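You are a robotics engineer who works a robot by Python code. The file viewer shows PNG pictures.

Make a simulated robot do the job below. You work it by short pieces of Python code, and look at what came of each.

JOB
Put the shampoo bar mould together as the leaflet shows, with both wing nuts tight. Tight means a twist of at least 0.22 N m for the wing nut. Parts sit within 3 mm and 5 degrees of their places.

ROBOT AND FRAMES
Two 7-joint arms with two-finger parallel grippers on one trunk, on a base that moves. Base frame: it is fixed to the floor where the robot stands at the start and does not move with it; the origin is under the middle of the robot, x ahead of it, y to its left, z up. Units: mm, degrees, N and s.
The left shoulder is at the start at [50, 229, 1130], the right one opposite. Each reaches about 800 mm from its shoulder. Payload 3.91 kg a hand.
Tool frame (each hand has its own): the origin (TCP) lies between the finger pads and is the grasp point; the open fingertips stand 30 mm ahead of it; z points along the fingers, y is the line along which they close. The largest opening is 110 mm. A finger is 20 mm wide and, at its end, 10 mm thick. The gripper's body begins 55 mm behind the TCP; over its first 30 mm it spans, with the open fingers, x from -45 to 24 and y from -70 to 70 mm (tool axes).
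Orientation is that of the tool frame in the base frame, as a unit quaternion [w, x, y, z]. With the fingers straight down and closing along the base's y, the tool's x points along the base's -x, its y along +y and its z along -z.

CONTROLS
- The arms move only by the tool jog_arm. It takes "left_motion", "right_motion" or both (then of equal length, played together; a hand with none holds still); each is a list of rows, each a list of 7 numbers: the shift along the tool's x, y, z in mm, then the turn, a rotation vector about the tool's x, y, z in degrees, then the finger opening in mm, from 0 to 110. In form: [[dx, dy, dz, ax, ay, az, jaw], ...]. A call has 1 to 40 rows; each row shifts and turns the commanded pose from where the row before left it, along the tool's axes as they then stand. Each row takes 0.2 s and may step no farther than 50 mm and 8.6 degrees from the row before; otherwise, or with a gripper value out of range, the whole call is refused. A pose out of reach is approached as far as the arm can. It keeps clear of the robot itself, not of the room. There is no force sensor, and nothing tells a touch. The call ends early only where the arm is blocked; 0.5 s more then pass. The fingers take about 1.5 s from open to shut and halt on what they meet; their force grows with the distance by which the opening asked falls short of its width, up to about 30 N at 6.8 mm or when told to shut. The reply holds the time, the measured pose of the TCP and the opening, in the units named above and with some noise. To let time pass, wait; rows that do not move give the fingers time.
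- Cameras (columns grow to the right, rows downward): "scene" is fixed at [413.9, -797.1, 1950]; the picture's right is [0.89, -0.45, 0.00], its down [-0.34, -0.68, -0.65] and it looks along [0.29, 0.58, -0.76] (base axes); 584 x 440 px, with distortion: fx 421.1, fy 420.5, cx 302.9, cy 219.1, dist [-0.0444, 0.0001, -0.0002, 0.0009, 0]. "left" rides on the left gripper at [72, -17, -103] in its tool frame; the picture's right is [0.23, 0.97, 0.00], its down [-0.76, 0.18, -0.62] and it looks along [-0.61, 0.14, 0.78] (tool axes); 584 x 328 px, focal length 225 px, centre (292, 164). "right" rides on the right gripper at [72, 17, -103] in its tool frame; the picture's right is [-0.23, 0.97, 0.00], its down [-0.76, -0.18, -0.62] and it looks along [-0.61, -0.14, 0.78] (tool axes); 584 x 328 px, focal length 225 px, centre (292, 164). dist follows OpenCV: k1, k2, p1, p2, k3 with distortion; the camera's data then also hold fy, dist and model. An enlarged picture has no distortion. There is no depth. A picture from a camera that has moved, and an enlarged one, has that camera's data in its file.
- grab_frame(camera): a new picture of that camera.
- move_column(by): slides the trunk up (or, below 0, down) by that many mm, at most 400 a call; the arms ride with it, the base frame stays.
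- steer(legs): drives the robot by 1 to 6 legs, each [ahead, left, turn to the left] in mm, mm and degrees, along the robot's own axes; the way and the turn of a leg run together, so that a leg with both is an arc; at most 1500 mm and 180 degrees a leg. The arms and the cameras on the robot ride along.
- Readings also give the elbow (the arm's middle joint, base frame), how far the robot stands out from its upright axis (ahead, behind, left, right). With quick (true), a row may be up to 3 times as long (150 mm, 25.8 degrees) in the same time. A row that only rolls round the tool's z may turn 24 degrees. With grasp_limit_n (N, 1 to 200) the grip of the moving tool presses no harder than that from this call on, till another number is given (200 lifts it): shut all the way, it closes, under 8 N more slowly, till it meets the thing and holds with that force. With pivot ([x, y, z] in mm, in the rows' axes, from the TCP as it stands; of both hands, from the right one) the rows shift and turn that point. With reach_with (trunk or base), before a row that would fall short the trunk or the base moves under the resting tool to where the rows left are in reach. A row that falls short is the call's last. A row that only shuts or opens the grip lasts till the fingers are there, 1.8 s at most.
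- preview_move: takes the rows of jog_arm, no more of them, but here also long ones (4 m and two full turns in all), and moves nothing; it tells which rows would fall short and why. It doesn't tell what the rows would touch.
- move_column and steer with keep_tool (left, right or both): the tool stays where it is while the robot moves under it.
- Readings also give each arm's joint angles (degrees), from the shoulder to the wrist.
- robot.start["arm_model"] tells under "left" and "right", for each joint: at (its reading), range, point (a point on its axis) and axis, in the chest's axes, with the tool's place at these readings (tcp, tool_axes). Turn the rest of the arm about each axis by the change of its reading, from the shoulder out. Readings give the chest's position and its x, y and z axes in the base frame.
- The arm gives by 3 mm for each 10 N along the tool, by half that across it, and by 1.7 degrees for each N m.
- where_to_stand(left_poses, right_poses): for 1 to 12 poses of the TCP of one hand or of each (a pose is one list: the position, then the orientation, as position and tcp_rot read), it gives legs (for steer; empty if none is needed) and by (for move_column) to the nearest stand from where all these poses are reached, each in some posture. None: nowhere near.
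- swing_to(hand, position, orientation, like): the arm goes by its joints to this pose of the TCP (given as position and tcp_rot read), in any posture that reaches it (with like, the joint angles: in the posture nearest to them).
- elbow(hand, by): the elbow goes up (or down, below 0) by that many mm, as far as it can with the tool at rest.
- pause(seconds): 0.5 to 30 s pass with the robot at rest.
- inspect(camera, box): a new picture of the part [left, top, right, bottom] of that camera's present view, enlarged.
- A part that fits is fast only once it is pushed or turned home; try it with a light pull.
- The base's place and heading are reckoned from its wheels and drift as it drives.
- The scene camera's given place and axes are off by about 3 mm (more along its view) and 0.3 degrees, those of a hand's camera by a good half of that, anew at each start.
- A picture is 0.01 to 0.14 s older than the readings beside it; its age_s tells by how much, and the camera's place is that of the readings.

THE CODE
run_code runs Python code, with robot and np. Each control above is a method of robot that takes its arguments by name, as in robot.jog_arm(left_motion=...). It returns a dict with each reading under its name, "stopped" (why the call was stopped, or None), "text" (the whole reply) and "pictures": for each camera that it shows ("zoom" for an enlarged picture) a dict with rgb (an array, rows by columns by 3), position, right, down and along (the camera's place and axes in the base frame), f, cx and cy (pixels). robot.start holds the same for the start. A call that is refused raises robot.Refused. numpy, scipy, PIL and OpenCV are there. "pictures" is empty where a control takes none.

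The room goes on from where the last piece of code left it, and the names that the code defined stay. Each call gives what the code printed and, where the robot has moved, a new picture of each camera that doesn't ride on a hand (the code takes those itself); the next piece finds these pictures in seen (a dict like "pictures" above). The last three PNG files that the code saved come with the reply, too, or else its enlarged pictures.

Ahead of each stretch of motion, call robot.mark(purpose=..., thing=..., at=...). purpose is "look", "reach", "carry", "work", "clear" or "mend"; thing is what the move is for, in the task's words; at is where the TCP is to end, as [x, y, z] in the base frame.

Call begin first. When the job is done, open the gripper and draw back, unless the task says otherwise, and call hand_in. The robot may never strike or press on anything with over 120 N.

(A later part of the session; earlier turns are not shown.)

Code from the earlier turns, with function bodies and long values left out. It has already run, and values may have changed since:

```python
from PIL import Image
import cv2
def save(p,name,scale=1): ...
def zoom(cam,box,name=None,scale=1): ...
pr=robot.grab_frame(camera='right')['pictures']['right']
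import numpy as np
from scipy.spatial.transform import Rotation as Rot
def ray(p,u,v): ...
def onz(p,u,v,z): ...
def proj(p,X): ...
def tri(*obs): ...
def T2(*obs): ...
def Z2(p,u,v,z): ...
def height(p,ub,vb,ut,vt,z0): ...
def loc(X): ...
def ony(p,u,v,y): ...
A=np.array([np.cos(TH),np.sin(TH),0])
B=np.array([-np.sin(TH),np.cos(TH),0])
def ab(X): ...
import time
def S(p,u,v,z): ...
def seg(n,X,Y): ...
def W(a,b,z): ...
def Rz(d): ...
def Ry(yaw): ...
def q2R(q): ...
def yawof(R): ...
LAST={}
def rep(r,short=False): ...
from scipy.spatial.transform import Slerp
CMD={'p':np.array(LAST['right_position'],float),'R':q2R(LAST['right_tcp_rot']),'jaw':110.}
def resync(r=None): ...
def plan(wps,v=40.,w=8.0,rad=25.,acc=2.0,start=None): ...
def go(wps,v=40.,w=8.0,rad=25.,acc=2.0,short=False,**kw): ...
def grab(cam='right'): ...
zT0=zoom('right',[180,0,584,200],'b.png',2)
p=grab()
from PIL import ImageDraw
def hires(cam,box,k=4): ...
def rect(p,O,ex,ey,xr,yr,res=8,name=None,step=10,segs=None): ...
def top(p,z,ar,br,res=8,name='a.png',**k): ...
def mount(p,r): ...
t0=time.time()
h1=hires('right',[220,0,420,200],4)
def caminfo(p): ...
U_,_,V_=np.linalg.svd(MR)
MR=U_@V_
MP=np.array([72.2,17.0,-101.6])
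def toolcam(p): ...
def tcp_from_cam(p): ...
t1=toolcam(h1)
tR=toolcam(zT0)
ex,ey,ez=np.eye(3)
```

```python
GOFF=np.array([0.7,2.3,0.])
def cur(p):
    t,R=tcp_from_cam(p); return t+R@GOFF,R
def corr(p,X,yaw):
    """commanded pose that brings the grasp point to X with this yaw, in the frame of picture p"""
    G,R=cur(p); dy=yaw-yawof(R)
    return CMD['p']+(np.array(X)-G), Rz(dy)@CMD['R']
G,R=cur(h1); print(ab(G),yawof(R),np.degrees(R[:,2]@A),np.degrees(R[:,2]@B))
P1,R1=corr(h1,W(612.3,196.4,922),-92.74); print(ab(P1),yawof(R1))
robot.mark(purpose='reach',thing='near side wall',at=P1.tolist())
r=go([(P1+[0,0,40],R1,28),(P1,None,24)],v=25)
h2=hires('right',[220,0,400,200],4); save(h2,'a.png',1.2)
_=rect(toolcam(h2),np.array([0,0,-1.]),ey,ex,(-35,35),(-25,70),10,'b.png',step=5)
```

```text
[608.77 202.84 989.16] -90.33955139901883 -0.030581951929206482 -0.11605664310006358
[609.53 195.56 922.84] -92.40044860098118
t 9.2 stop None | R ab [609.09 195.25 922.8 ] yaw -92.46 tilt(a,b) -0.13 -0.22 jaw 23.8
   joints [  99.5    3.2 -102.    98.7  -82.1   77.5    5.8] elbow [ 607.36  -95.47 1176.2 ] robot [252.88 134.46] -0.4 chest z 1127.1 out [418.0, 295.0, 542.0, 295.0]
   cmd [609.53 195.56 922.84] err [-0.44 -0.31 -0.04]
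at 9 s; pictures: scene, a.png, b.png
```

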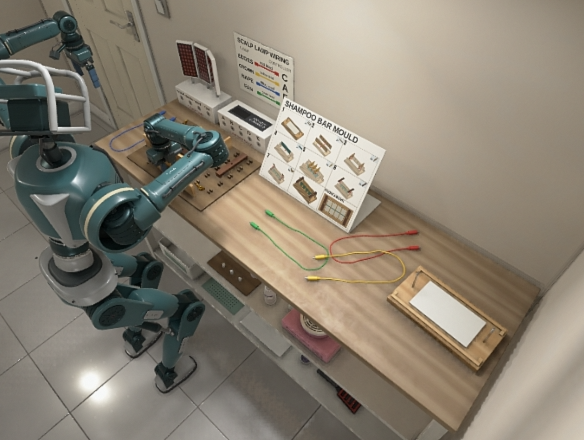

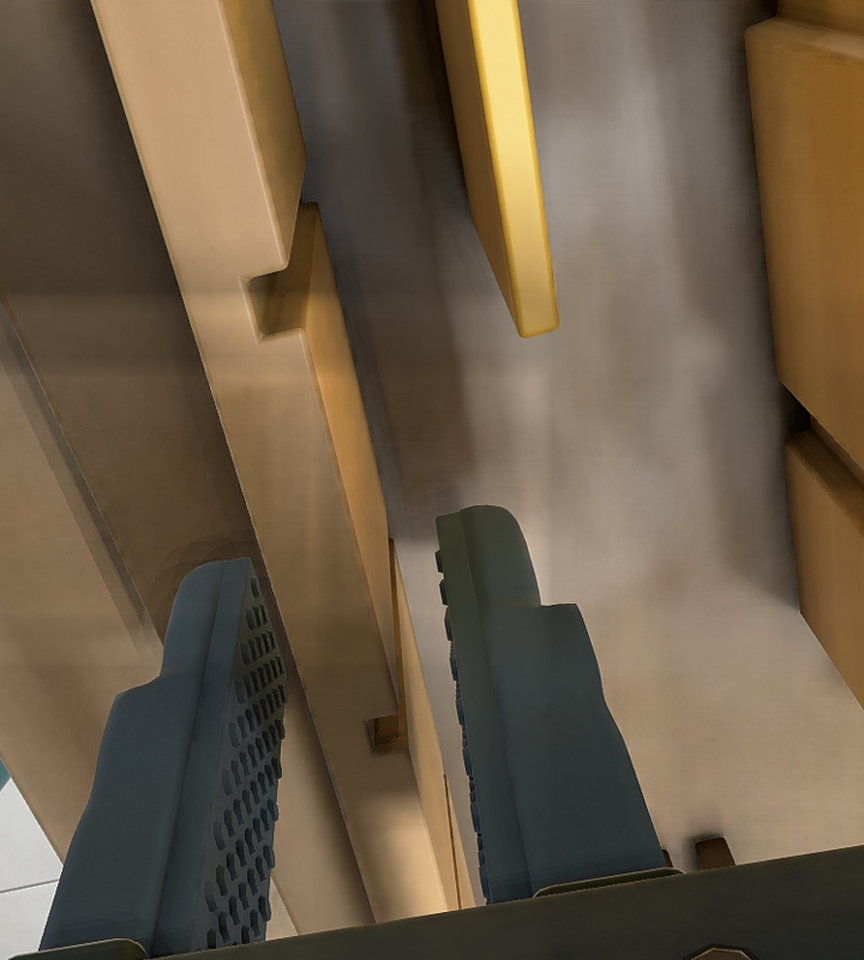

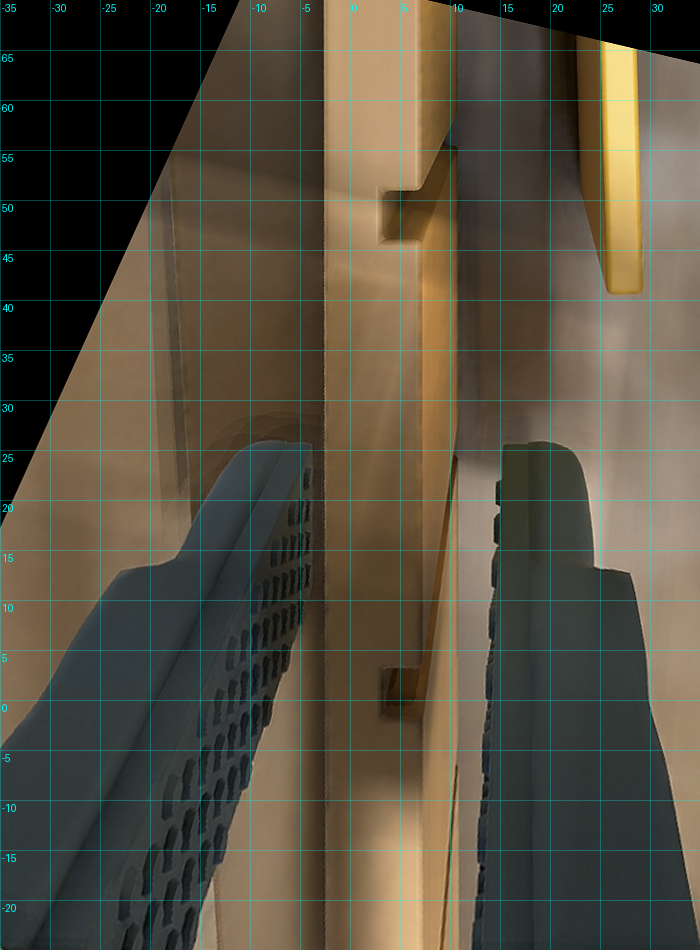

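```python
G,R=cur(h2); print(ab(G),yawof(R))
def tp(p,X):  # tool-frame point (given camera frame) -> pixel
    return proj(toolcam(p),X)[0]
for X,(a_,b_) in [((48.5,5.1,-1),(617.6,244.6)),((0.8,5.1,-1),(615.4,197.3))]:
    print(ab(tri((h2,*tp(h2,X)),(h1,*proj(h1,W(a_,b_,925))[0]))[0]))
def grip(j,**kw):
    r=robot.jog_arm(right_motion=[[0,0,0,0,0,0,float(j)]],**kw); CMD['jaw']=float(j); return rep(r,True)
robot.mark(purpose='reach',thing='near side wall',at=CMD['p'].tolist())
r=grip(0)
robot.mark(purpose='carry',thing='near side wall',at=(CMD['p']+[0,0,110]).tolist())
r=go([(CMD['p']+[0,0,110],None,None)],v=30)
h3=hires('right',[220,0,400,200],4); save(h3,'a.png',1.2)
_=rect(toolcam(h3),np.array([0,0,-0.5]),ey,ex,(-35,35),(-25,70),10,'b.png',step=5)
```

```text
[612.54 195.74 922.4 ] -92.56632155391077
[617.9  244.78 927.77]
[615.62 197.8  926.21]
t 10.0 stop None | R ab [609.19 195.21 923.  ] yaw -92.46 tilt(a,b) 0.03 -0.25 jaw 9.7
t 11.8 stop None | R ab [ 609.65  195.02 1033.5 ] yaw -92.46 tilt(a,b) -0.13 -0.22 jaw 0.1
   joints [108.7   4.5 -91.7  95.9 -71.4  88.1   3. ] elbow [ 594.55 -104.21 1226.7 ] robot [252.88 134.46] -0.4 chest z 1127.1 out [416.0, 295.0, 542.0, 295.0]
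   cmd [ 609.53  195.56 1032.84] err [ 0.12 -0.54  0.66]
at 12 s; pictures: scene, a.png, b.png
```

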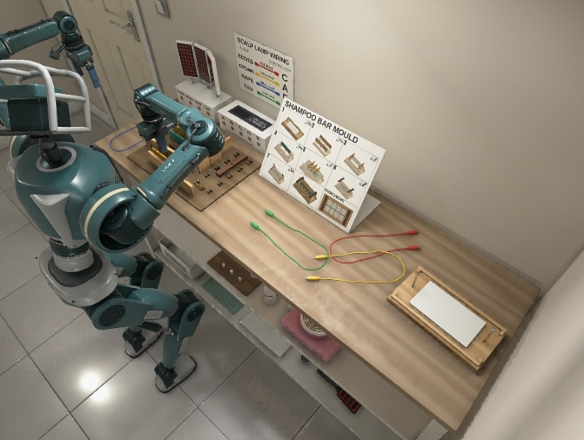

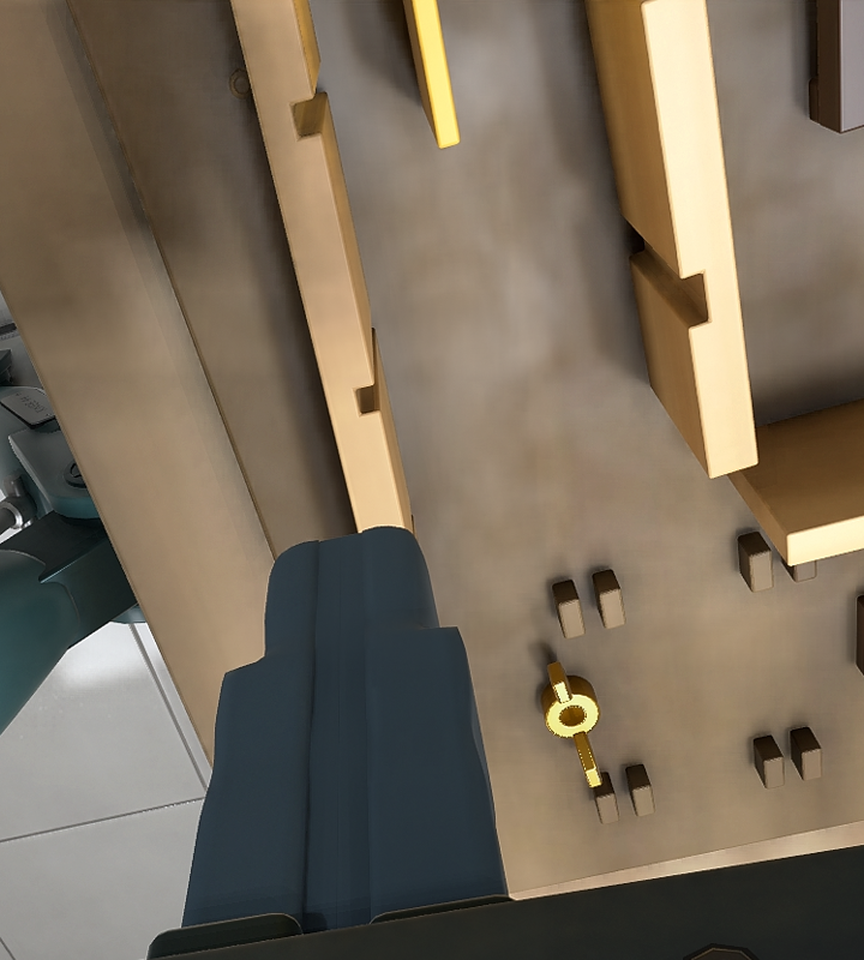

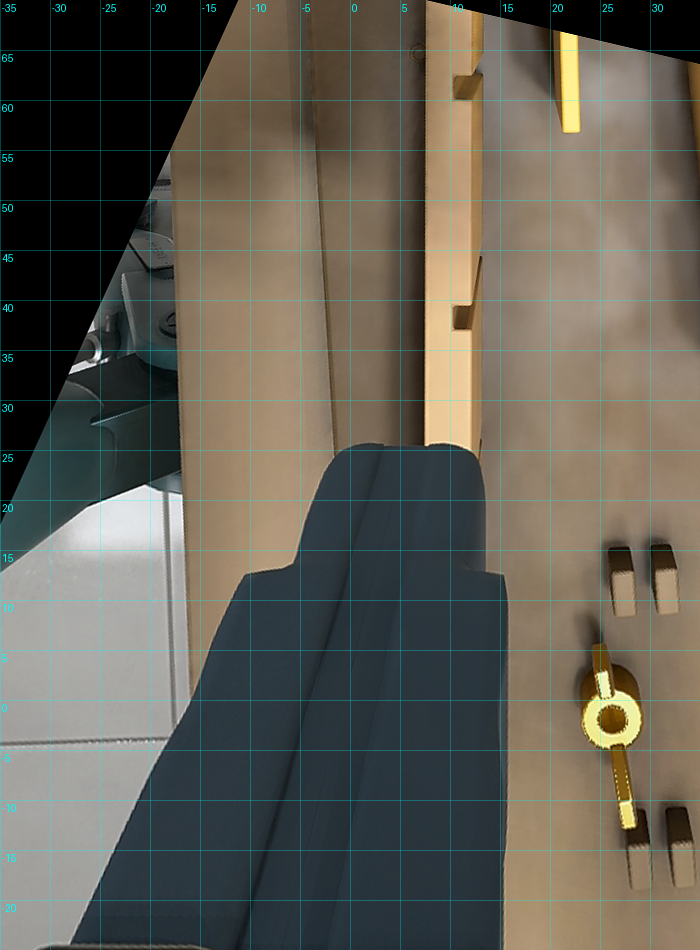

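```python
print(r['text'])
h3b=hires('right',[220,0,420,200],4)
_=top(h3b,923,(580,700),(130,275),8,'a.png')
_=top(h1,923,(580,700),(130,275),8,'b.png')
z=zoom('scene',[135,135,215,205],'c.png',2)
```

```text
time_s: 11.8
left_position: [334.9, 784.2, 1147.6]
left_tcp_rot: [0.0, -0.187, 0.982, 0.0]
left_opening: 110.0
left_joint angles: [6.2, 128.0, -2.1, 95.8, 128.1, -90.9, 3.3]
left_elbow: [55.9, 672.4, 1317.5]
right_position: [492.2, 409.2, 1033.5]
right_tcp_rot: [0.001, 0.577, 0.817, -0.002]
right_opening: 0.1
right_joint angles: [108.7, 4.5, -91.7, 95.9, -71.4, 88.1, 3.0]
right_elbow: [590.3, 126.1, 1226.7]
right joints allow a turn about the tool's z of: [220.0, -170.0]
trunk travel left (down, up): [-350.0, 153.0]
robot x, y, heading: [184.1, 219.4, 21.6]
stands out: [416.0, 295.0, 542.0, 295.0]
chest position: [183.3, 216.1, 1127.1]
chest axes: [[0.9298, 0.368, 0.0], [-0.368, 0.9298, 0.0], [0.0, 0.0, 1.0]]
at 12 s; pictures: a.png, b.png, c.png
```

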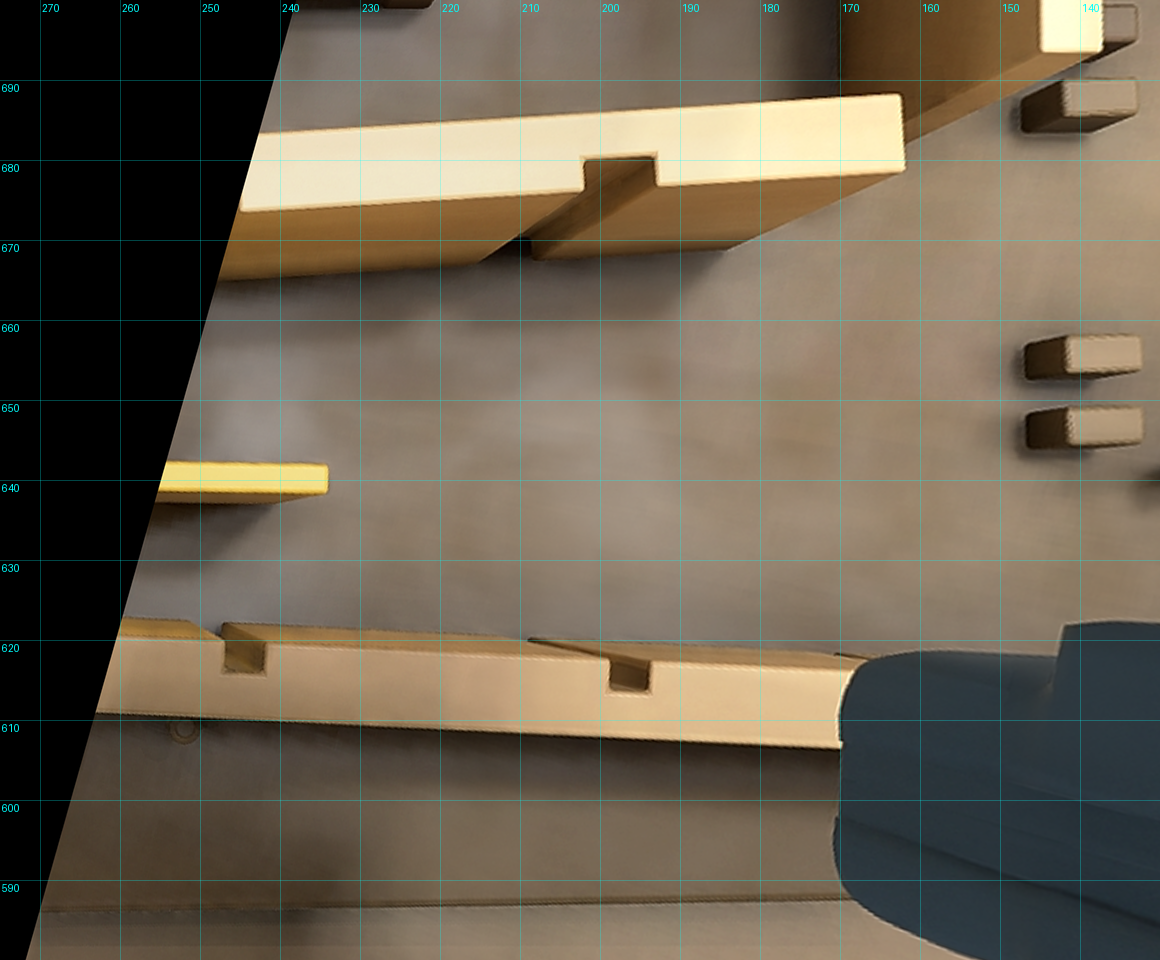

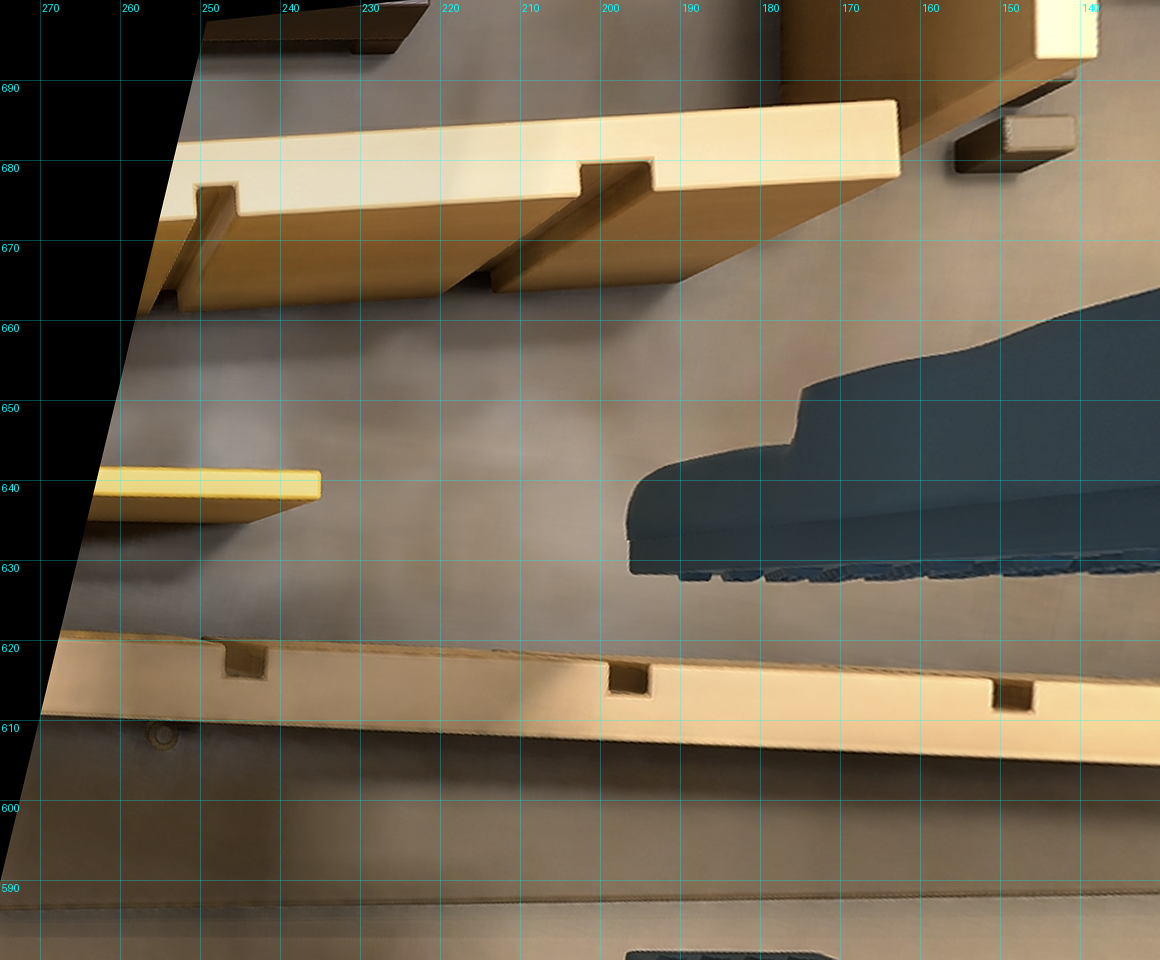

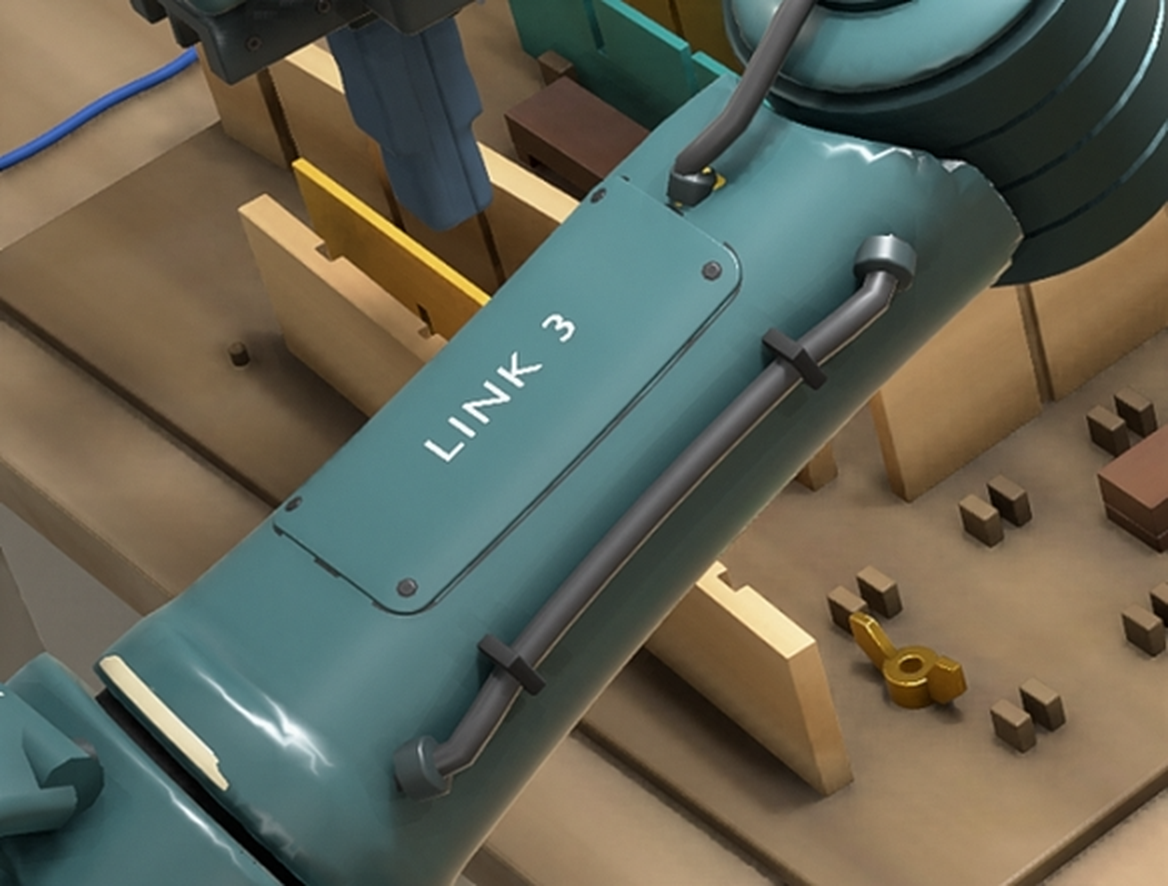

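```python
_plan=plan
def plan(wps,v=40.,w=8.0,rad=25.,acc=2.0,start=None):
    st=start or CMD
    P=[st['p'].copy()];Rs=[st['R'].copy()];J=[st['jaw']]
    for p,y,j in wps:
        P.append(P[-1].copy() if p is None else np.array(p,float))
        Rs.append(Rs[-1] if y is None else (Ry(y) if np.isscalar(y) else y)); J.append(J[-1] if j is None else float(j))
    n=len(P)-1; vs=[v]*n if np.isscalar(v) else v
    cost=[max(np.linalg.norm(P[i+1]-P[i])/vs[i],np.degrees(Rot.from_matrix(Rs[i].T@Rs[i+1]).magnitude())/w,abs(J[i+1]-J[i])/16.,1e-3) for i in range(n)]
    cum=np.r_[0,np.cumsum(cost)]; T=cum[-1]
    N=int(np.ceil(T+acc)); ta=min(acc,N/2); vv=T/(N-ta)
    def s(t): return vv*t*t/(2*ta) if t<ta else (T-vv*(N-t)**2/(2*ta) if t>N-ta else vv*(t-ta/2))
    sl=Slerp(cum,Rot.from_matrix(np.array(Rs)))
    def lin(x): return np.array([np.interp(x,cum,[p[k] for p in P]) for k in range(3)])
    def pos(x):
        for i in range(1,n):
            l0=np.linalg.norm(P[i]-P[i-1]);l1=np.linalg.norm(P[i+1]-P[i])
            if l0<1e-6 or l1<1e-6: continue
            rr=min(rad,l0/2,l1/2); x0=cum[i]-rr/l0*cost[i-1]; x1=cum[i]+rr/l1*cost[i]
            if x0<x<x1:
                u=(x-x0)/(x1-x0); return (1-u)**2*lin(x0)+2*u*(1-u)*P[i]+u*u*lin(x1)
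        return lin(x)
    rows=[];p0=P[0];R0=Rs[0]
    for t in range(1,N+1):
        x=min(max(s(t),0),T) if t<N else T; p1=pos(x);R1=sl(x).as_matrix()
        k=min(max(int(np.searchsorted(cum,x)),1),n)
        rows.append([float(q) for q in np.r_[R0.T@(p1-p0),Rot.from_matrix(R0.T@R1).as_rotvec(degrees=True),J[k]]]); p0,R0=p1,R1
    return rows,dict(p=P[-1],R=Rs[-1],jaw=J[-1])
robot.mark(purpose='mend',thing='near side wall',at=P1.tolist())
r=go([(P1+[0,0,45],None,24),(P1+[0,0,-3],None,24)],v=[18,20])
r=grip(0); print(r['text'])
h4=hires('right',[220,0,400,200],4); save(h4,'a.png',1.2)
```

```text
t 13.9 stop None | R ab [609.87 195.58 919.  ] yaw -92.46 tilt(a,b) 0.03 -0.25 jaw 24.2
   joints [  99.     3.2 -102.4   98.7  -82.7   77.2    5.8] elbow [ 607.5  -97.8 1172.6] robot [252.88 134.46] -0.4 chest z 1130.5 out [418.0, 295.0, 542.0, 295.0]
   cmd [609.53 195.56 919.84] err [ 0.34  0.02 -0.84]
t 14.4 stop None | R ab [610.   195.63 918.9 ] yaw -92.46 tilt(a,b) 0.03 -0.25 jaw 9.5
time_s: 14.4
left_position: [334.9, 784.2, 1147.6]
left_tcp_rot: [0.0, -0.187, 0.982, 0.0]
left_opening: 110.0
left_joint angles: [6.2, 127.9, -2.3, 96.1, 127.9, -90.7, 3.4]
left_elbow: [56.1, 673.1, 1322.4]
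right_position: [492.3, 409.9, 918.9]
right_tcp_rot: [0.002, 0.577, 0.817, -0.001]
right_opening: 9.5
right_joint angles: [99.0, 3.2, -102.4, 98.7, -82.7, 77.1, 5.8]
right_elbow: [599.9, 136.9, 1172.6]
right joints allow a turn about the tool's z of: [170.0, -170.0]
trunk travel left (down, up): [-350.0, 153.0]
robot x, y, heading: [184.1, 219.4, 21.6]
stands out: [418.0, 295.0, 542.0, 295.0]
chest position: [183.9, 216.3, 1130.5]
chest axes: [[0.9298, 0.368, 0.0], [-0.368, 0.9298, 0.0], [0.0, 0.0, 1.0]]
at 14 s; pictures: scene, a.png
```

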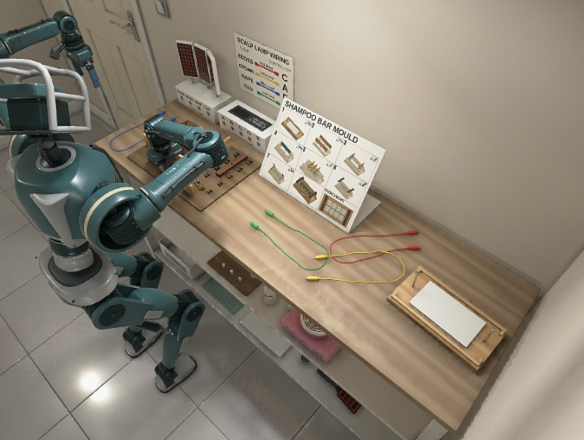

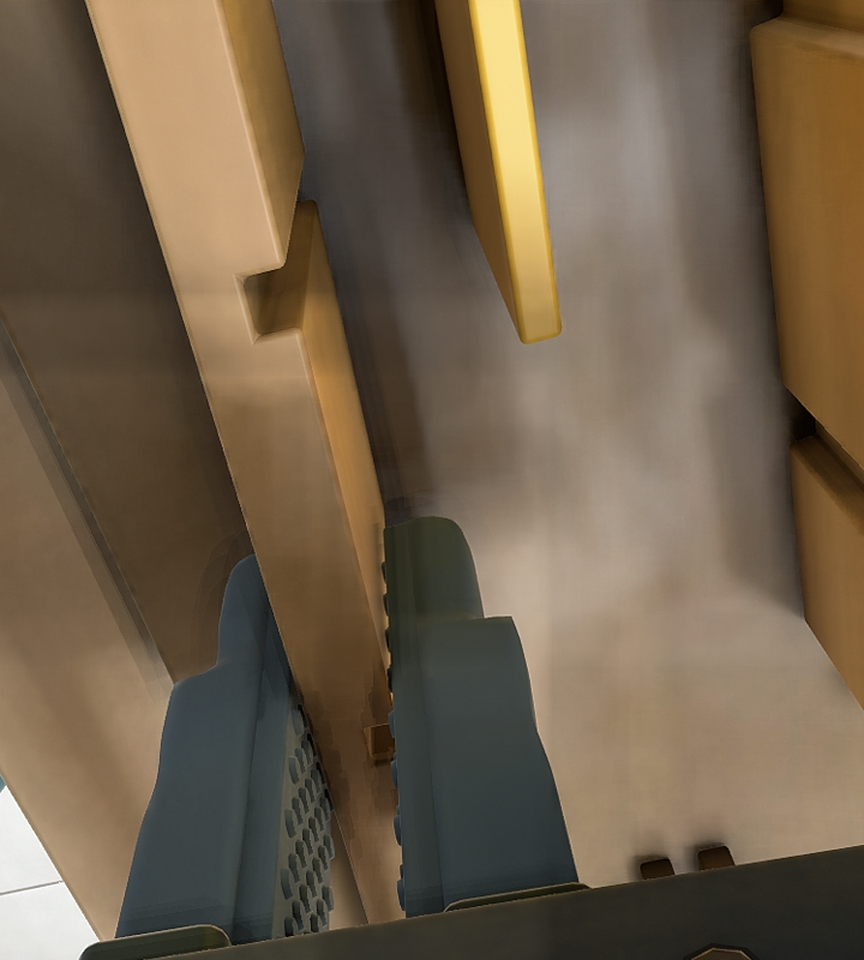

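```python
robot.mark(purpose='carry',thing='near side wall',at=(CMD['p']+[0,0,15]).tolist())
r=go([(CMD['p']+[0,0,15],None,None)],v=5)
h5=hires('right',[220,0,400,200],4); save(h5,'a.png',1.2)
_=rect(toolcam(h5),np.array([0,0,-3.5]),ey,ex,(-35,35),(-25,70),10,'b.png',step=5)
```

```text
t 15.8 stop None | R ab [609.65 196.64 934.5 ] yaw -92.46 tilt(a,b) 0.03 -0.25 jaw 9.5
   joints [ 100.2    3.4 -101.    98.7  -81.2   78.5    5.6] elbow [ 606.09  -98.63 1181.  ] robot [252.88 134.46] -0.4 chest z 1130.5 out [418.0, 295.0, 542.0, 295.0]
   cmd [609.53 195.56 934.84] err [ 0.12  1.08 -0.34]
at 16 s; pictures: scene, a.png, b.png
```

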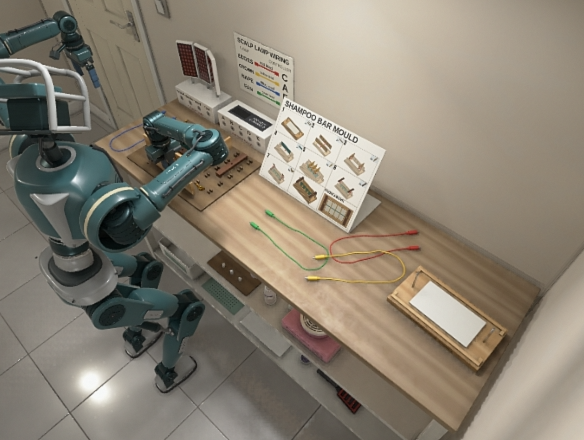

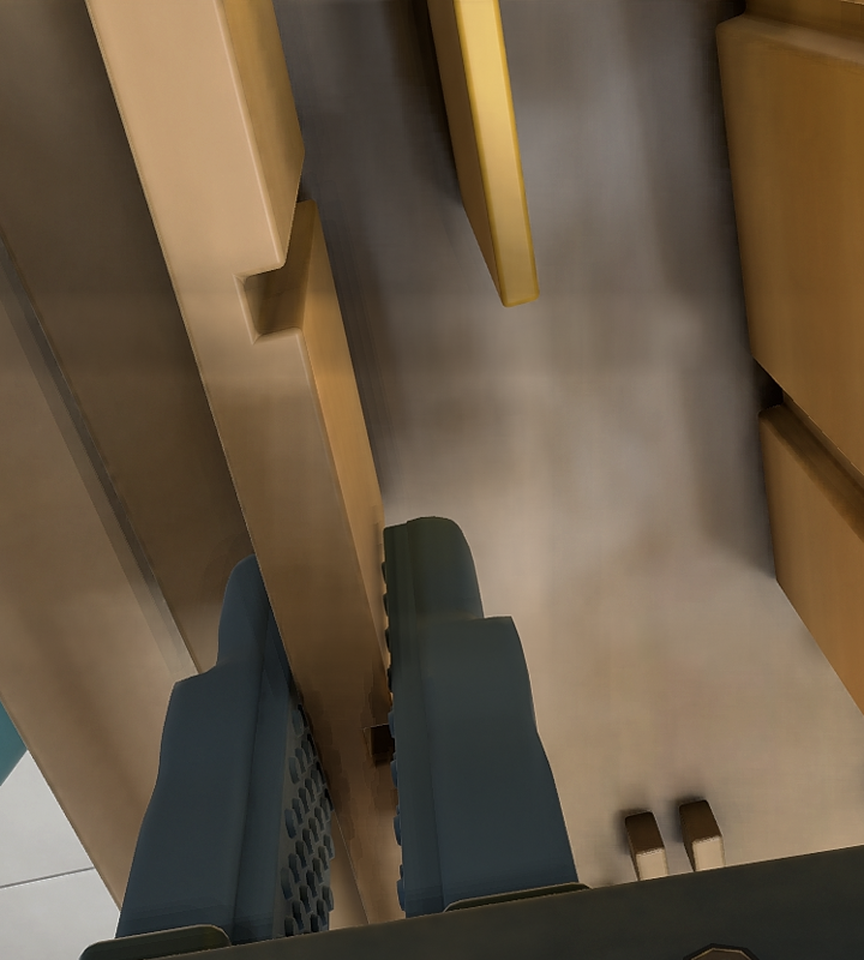

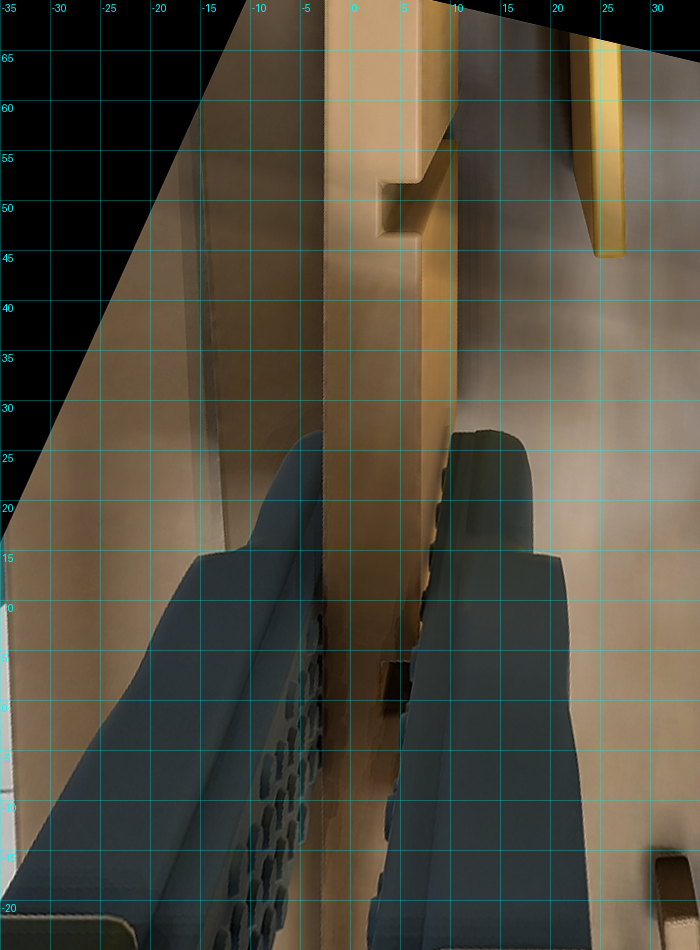

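```python
def robotab():
    x,y,h=LAST['robot x, y, heading']; return ab([x,y,0])[:2],h
def drive(a,b,h=22.0):
    x,y,h0=LAST['robot x, y, heading']
    c0=np.array(LAST['chest position']); ax0=np.array(LAST['chest axes'][0]); h0=np.degrees(np.arctan2(ax0[1],ax0[0]))
    d=W(a,b,0)-np.array([c0[0],c0[1],0]); dh=h-h0
    if abs(dh)<1.5: dh=0.
    v=Rz(-(h0+dh/2))@d/np.sinc(dh/2/180)
    r=robot.steer(legs=[[float(v[0]),float(v[1]),float(dh)]]); rep(r)
    c1=np.array(r['chest position']); ax1=np.array(r['chest axes'][0]); h1_=np.degrees(np.arctan2(ax1[1],ax1[0]))
    Q=Rz(h1_-h0); z=CMD['p'][2]; CMD['p']=c1+Q@(CMD['p']-c0); CMD['p'][2]=z; CMD['R']=Q@CMD['R']
    print('   cmd',ab(CMD['p']),'err',ab(np.array(r['right_position'])-CMD['p']),'yaw %.2f'%yawof(CMD['R']))
    return r
robot.mark(purpose='carry',thing='near side wall',at=W(717,-824,985).tolist())
r=go([(CMD['p']+[0,0,105],None,None)],v=30)
assert r['right_opening']>7
r=drive(268,-390)
assert r['right_opening']>7
r=go([(W(705,-760,1035),-95.4,None),(W(717,-824,985),-95.4,None)],v=40,rad=40)
p=grab(); save(p,'a.png',2)
z=zoom('scene',[370,230,530,390],'b.png',2)
```

```text
t 17.3 stop None | R ab [ 610.34  194.85 1039.4 ] yaw -92.46 tilt(a,b) -0.13 -0.22 jaw 9.5
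   joints [109.1   4.5 -91.2  95.9 -71.   88.6   3. ] elbow [ 592.89 -101.92 1229.  ] robot [252.88 134.46] -0.4 chest z 1130.5 out [415.0, 295.0, 542.0, 295.0]
   cmd [ 609.53  195.56 1039.84] err [ 0.8  -0.71 -0.44]
t 23.3 stop stopped in leg 1: the robot was blocked (the scanner: something stands in the base's way); the commanded pose is now the measured one | R ab [ 614.72   38.85 1039.2 ] yaw -92.46 tilt(a,b) 0.03 -0.25 jaw 9.5
   joints [109.    4.5 -91.2  95.9 -71.   88.6   3.1] elbow [ 600.51 -260.85 1232.6 ] robot [257.93 -27.63] -0.4 chest z 1129.2 out [415.0, 295.0, 542.0, 295.0]
   cmd [ 615.38   38.57 1039.84] err [-0.66  0.28 -0.64] yaw -92.32
PREVIEW right hand would fall short: row 21, 22, 23, 24, 25 (row 21: the arm is stretched; short by 12.0 mm and 0.0 degrees; no clear posture reaches the last pose from here; it does with the base 0.0 mm ahead and -200.0 to the left; with reach_with the robot looks for a place from which the rows are in reach)
Traceback (most recent call last):
  File "code23", line 20, in <module>
    r=go([(W(705,-760,1035),-95.4,None),(W(717,-824,985),-95.4,None)],v=40,rad=40)
  File "code14", line 40, in go
    print('PREVIEW',pv['text']); raise RuntimeError('not in reach')
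                                 ^^^^^^^^^^^^^^^^^^^^^^^^^^^^^^^^^^
RuntimeError: not in reach
at 23 s; pictures: scene
```

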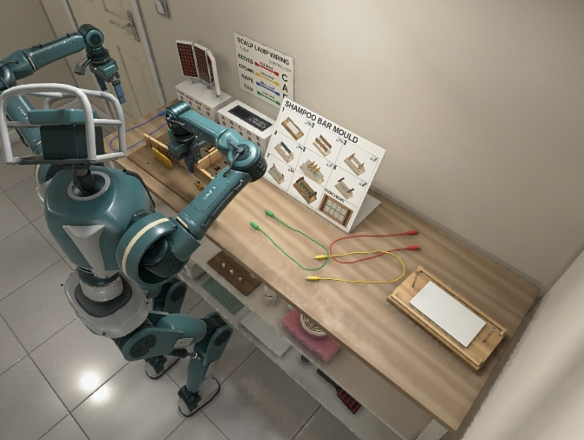

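```python
resync(); CMD['jaw']=0.
robot.mark(purpose='carry',thing='near side wall',at=W(717,-824,985).tolist())
r=drive(232,-420)
p=grab(); save(p,'a.png',2)
```

```text
t 27.5 stop None | R ab [ 589.28 -351.11 1038.6 ] yaw -92.05 tilt(a,b) 0.06 -0.10 jaw 9.5
   joints [109.    4.5 -91.2  95.9 -71.   88.6   3.1] elbow [ 575.73 -650.54 1228.6 ] robot [ 234.06 -415.86] 0.4 chest z 1130.2 out [414.0, 295.0, 542.0, 295.0]
   cmd [ 588.11 -351.5  1039.2 ] err [ 1.17  0.39 -0.6 ] yaw -92.07
at 28 s; pictures: scene, a.png
```

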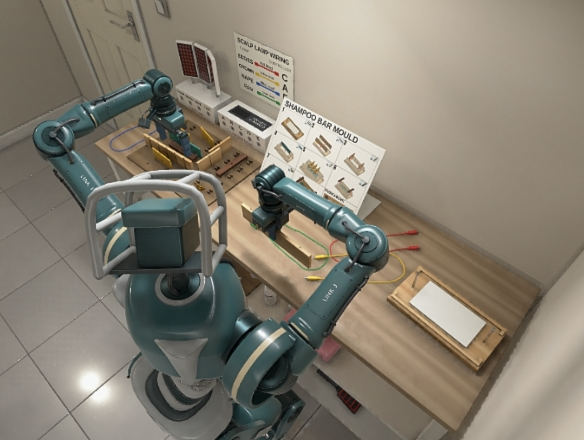

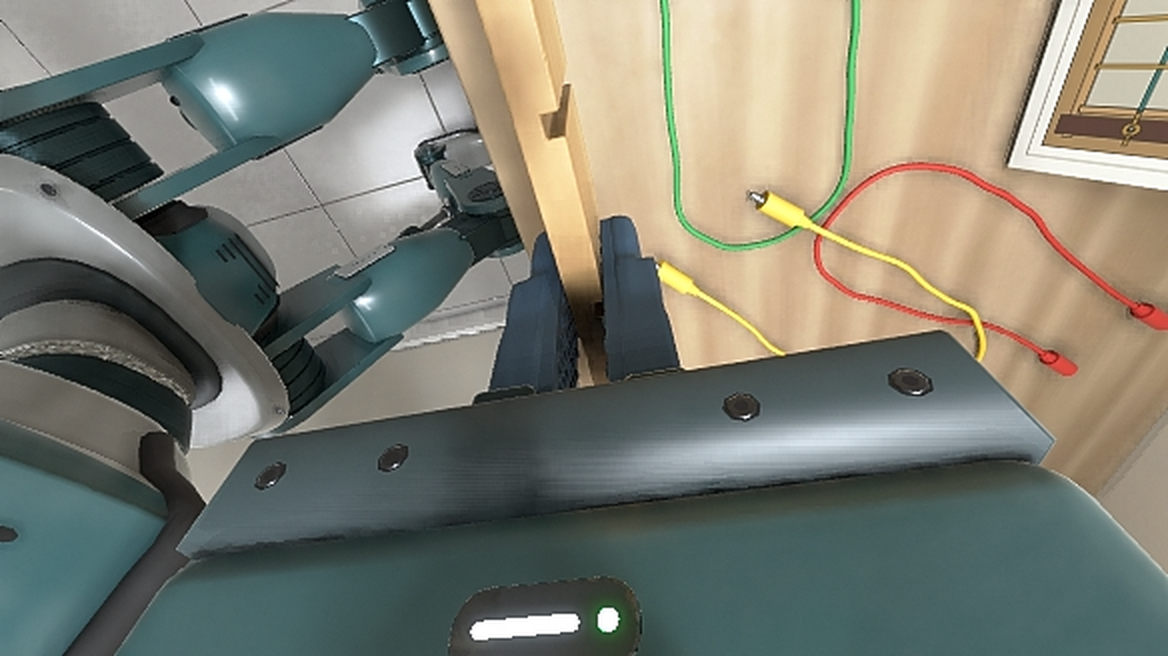

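```python
r=go([(W(705,-760,1030),-95.4,None),(W(717,-820,985),-95.4,None)],v=40,rad=40)
p=grab(); save(p,'a.png',2)
z=zoom('scene',[370,230,530,390],'b.png',2)
```

```text
t 30.9 stop None | R ab [ 717.92 -818.87  986.8 ] yaw -95.49 tilt(a,b) -0.02 -0.41 jaw 9.5
   joints [100.8  63.9 -96.6  86.9 -85.8  93.5 -61.6] elbow [ 434.2  -915.95 1158.  ] robot [ 234.08 -416.08] 0.4 chest z 1130.5 out [544.0, 295.0, 542.0, 559.0]
   cmd [ 717. -820.  985.] err [0.92 1.13 1.8 ]
at 31 s; pictures: scene, a.png, b.png
```

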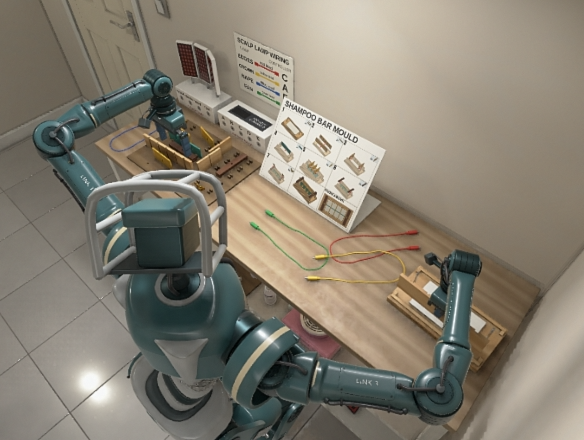

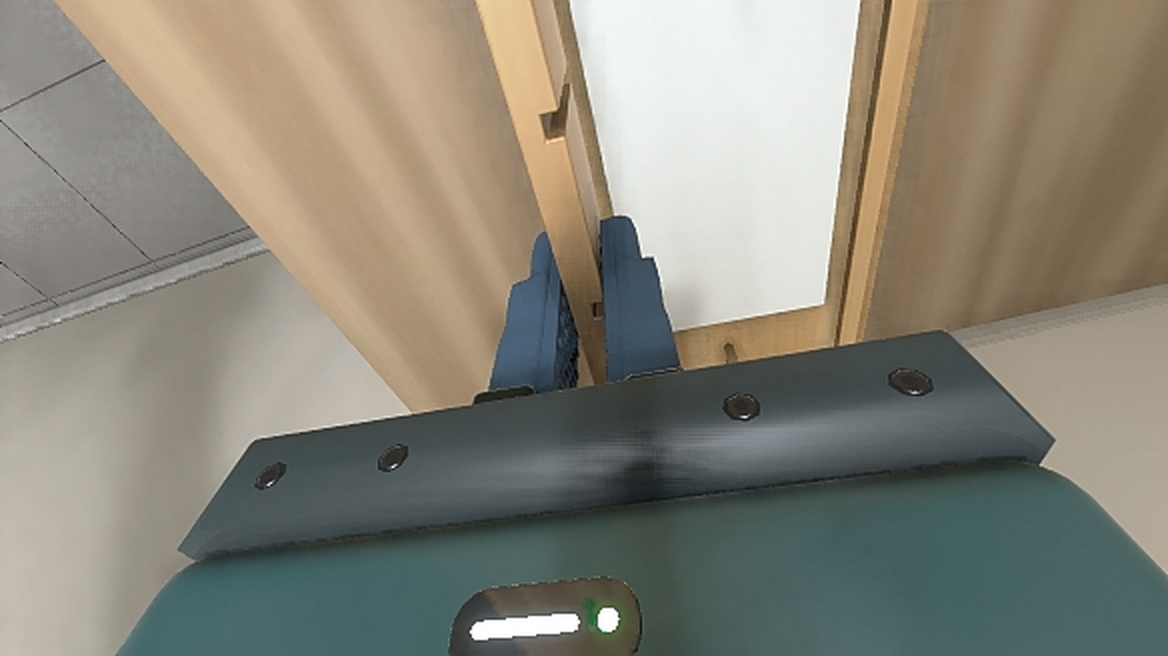

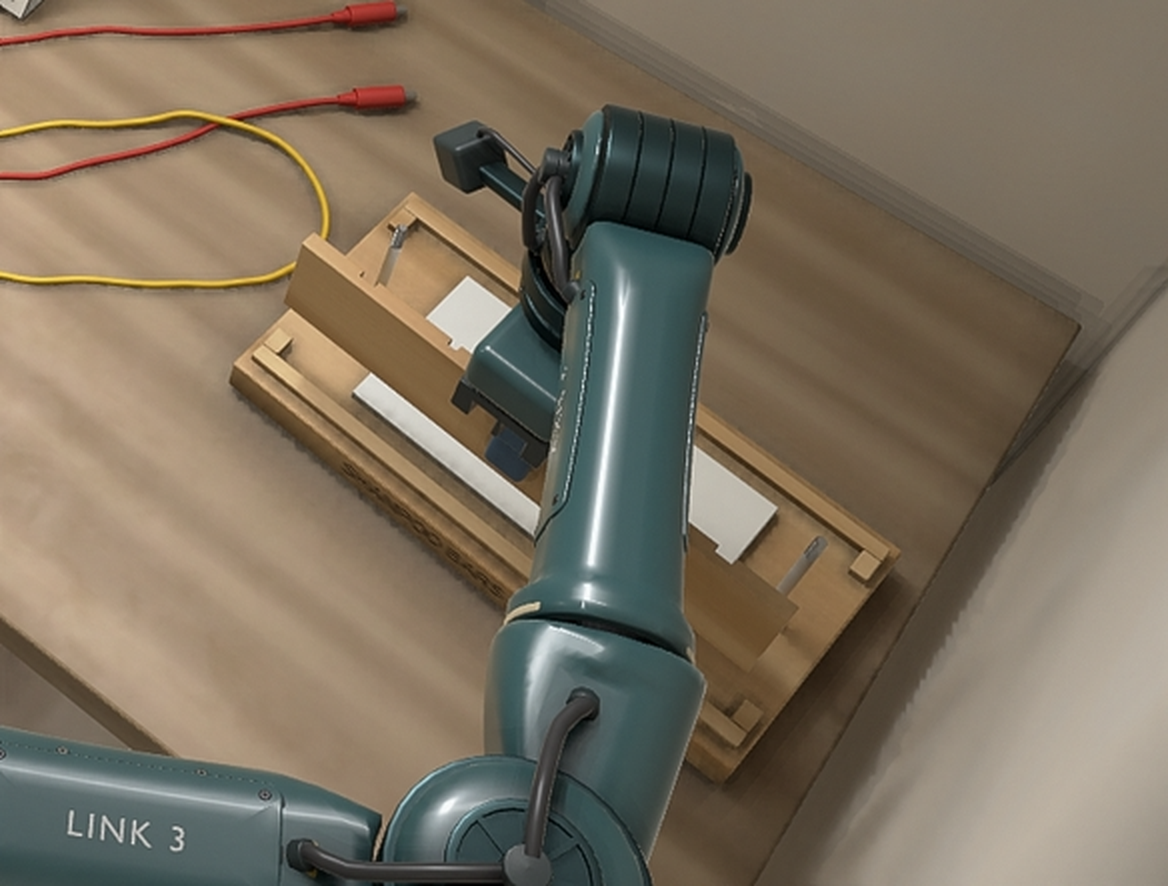

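```python
h6=hires('right',[220,0,480,200],4); save(h6,'a.png',1.1)
G,R=cur(h6); print(ab(G),yawof(R),np.degrees(R[:,2]@A),np.degrees(R[:,2]@B))
_=top(h6,887,(690,860),(-960,-745),5.5,'b.png')
z1=zoom('scene',[382,252,442,312],'c.png',2)
```

```text
[ 720.16 -817.75  988.17] -95.43902585627154 -0.10543978769954974 -0.5115527110731138
at 31 s; pictures: a.png, b.png, c.png
```

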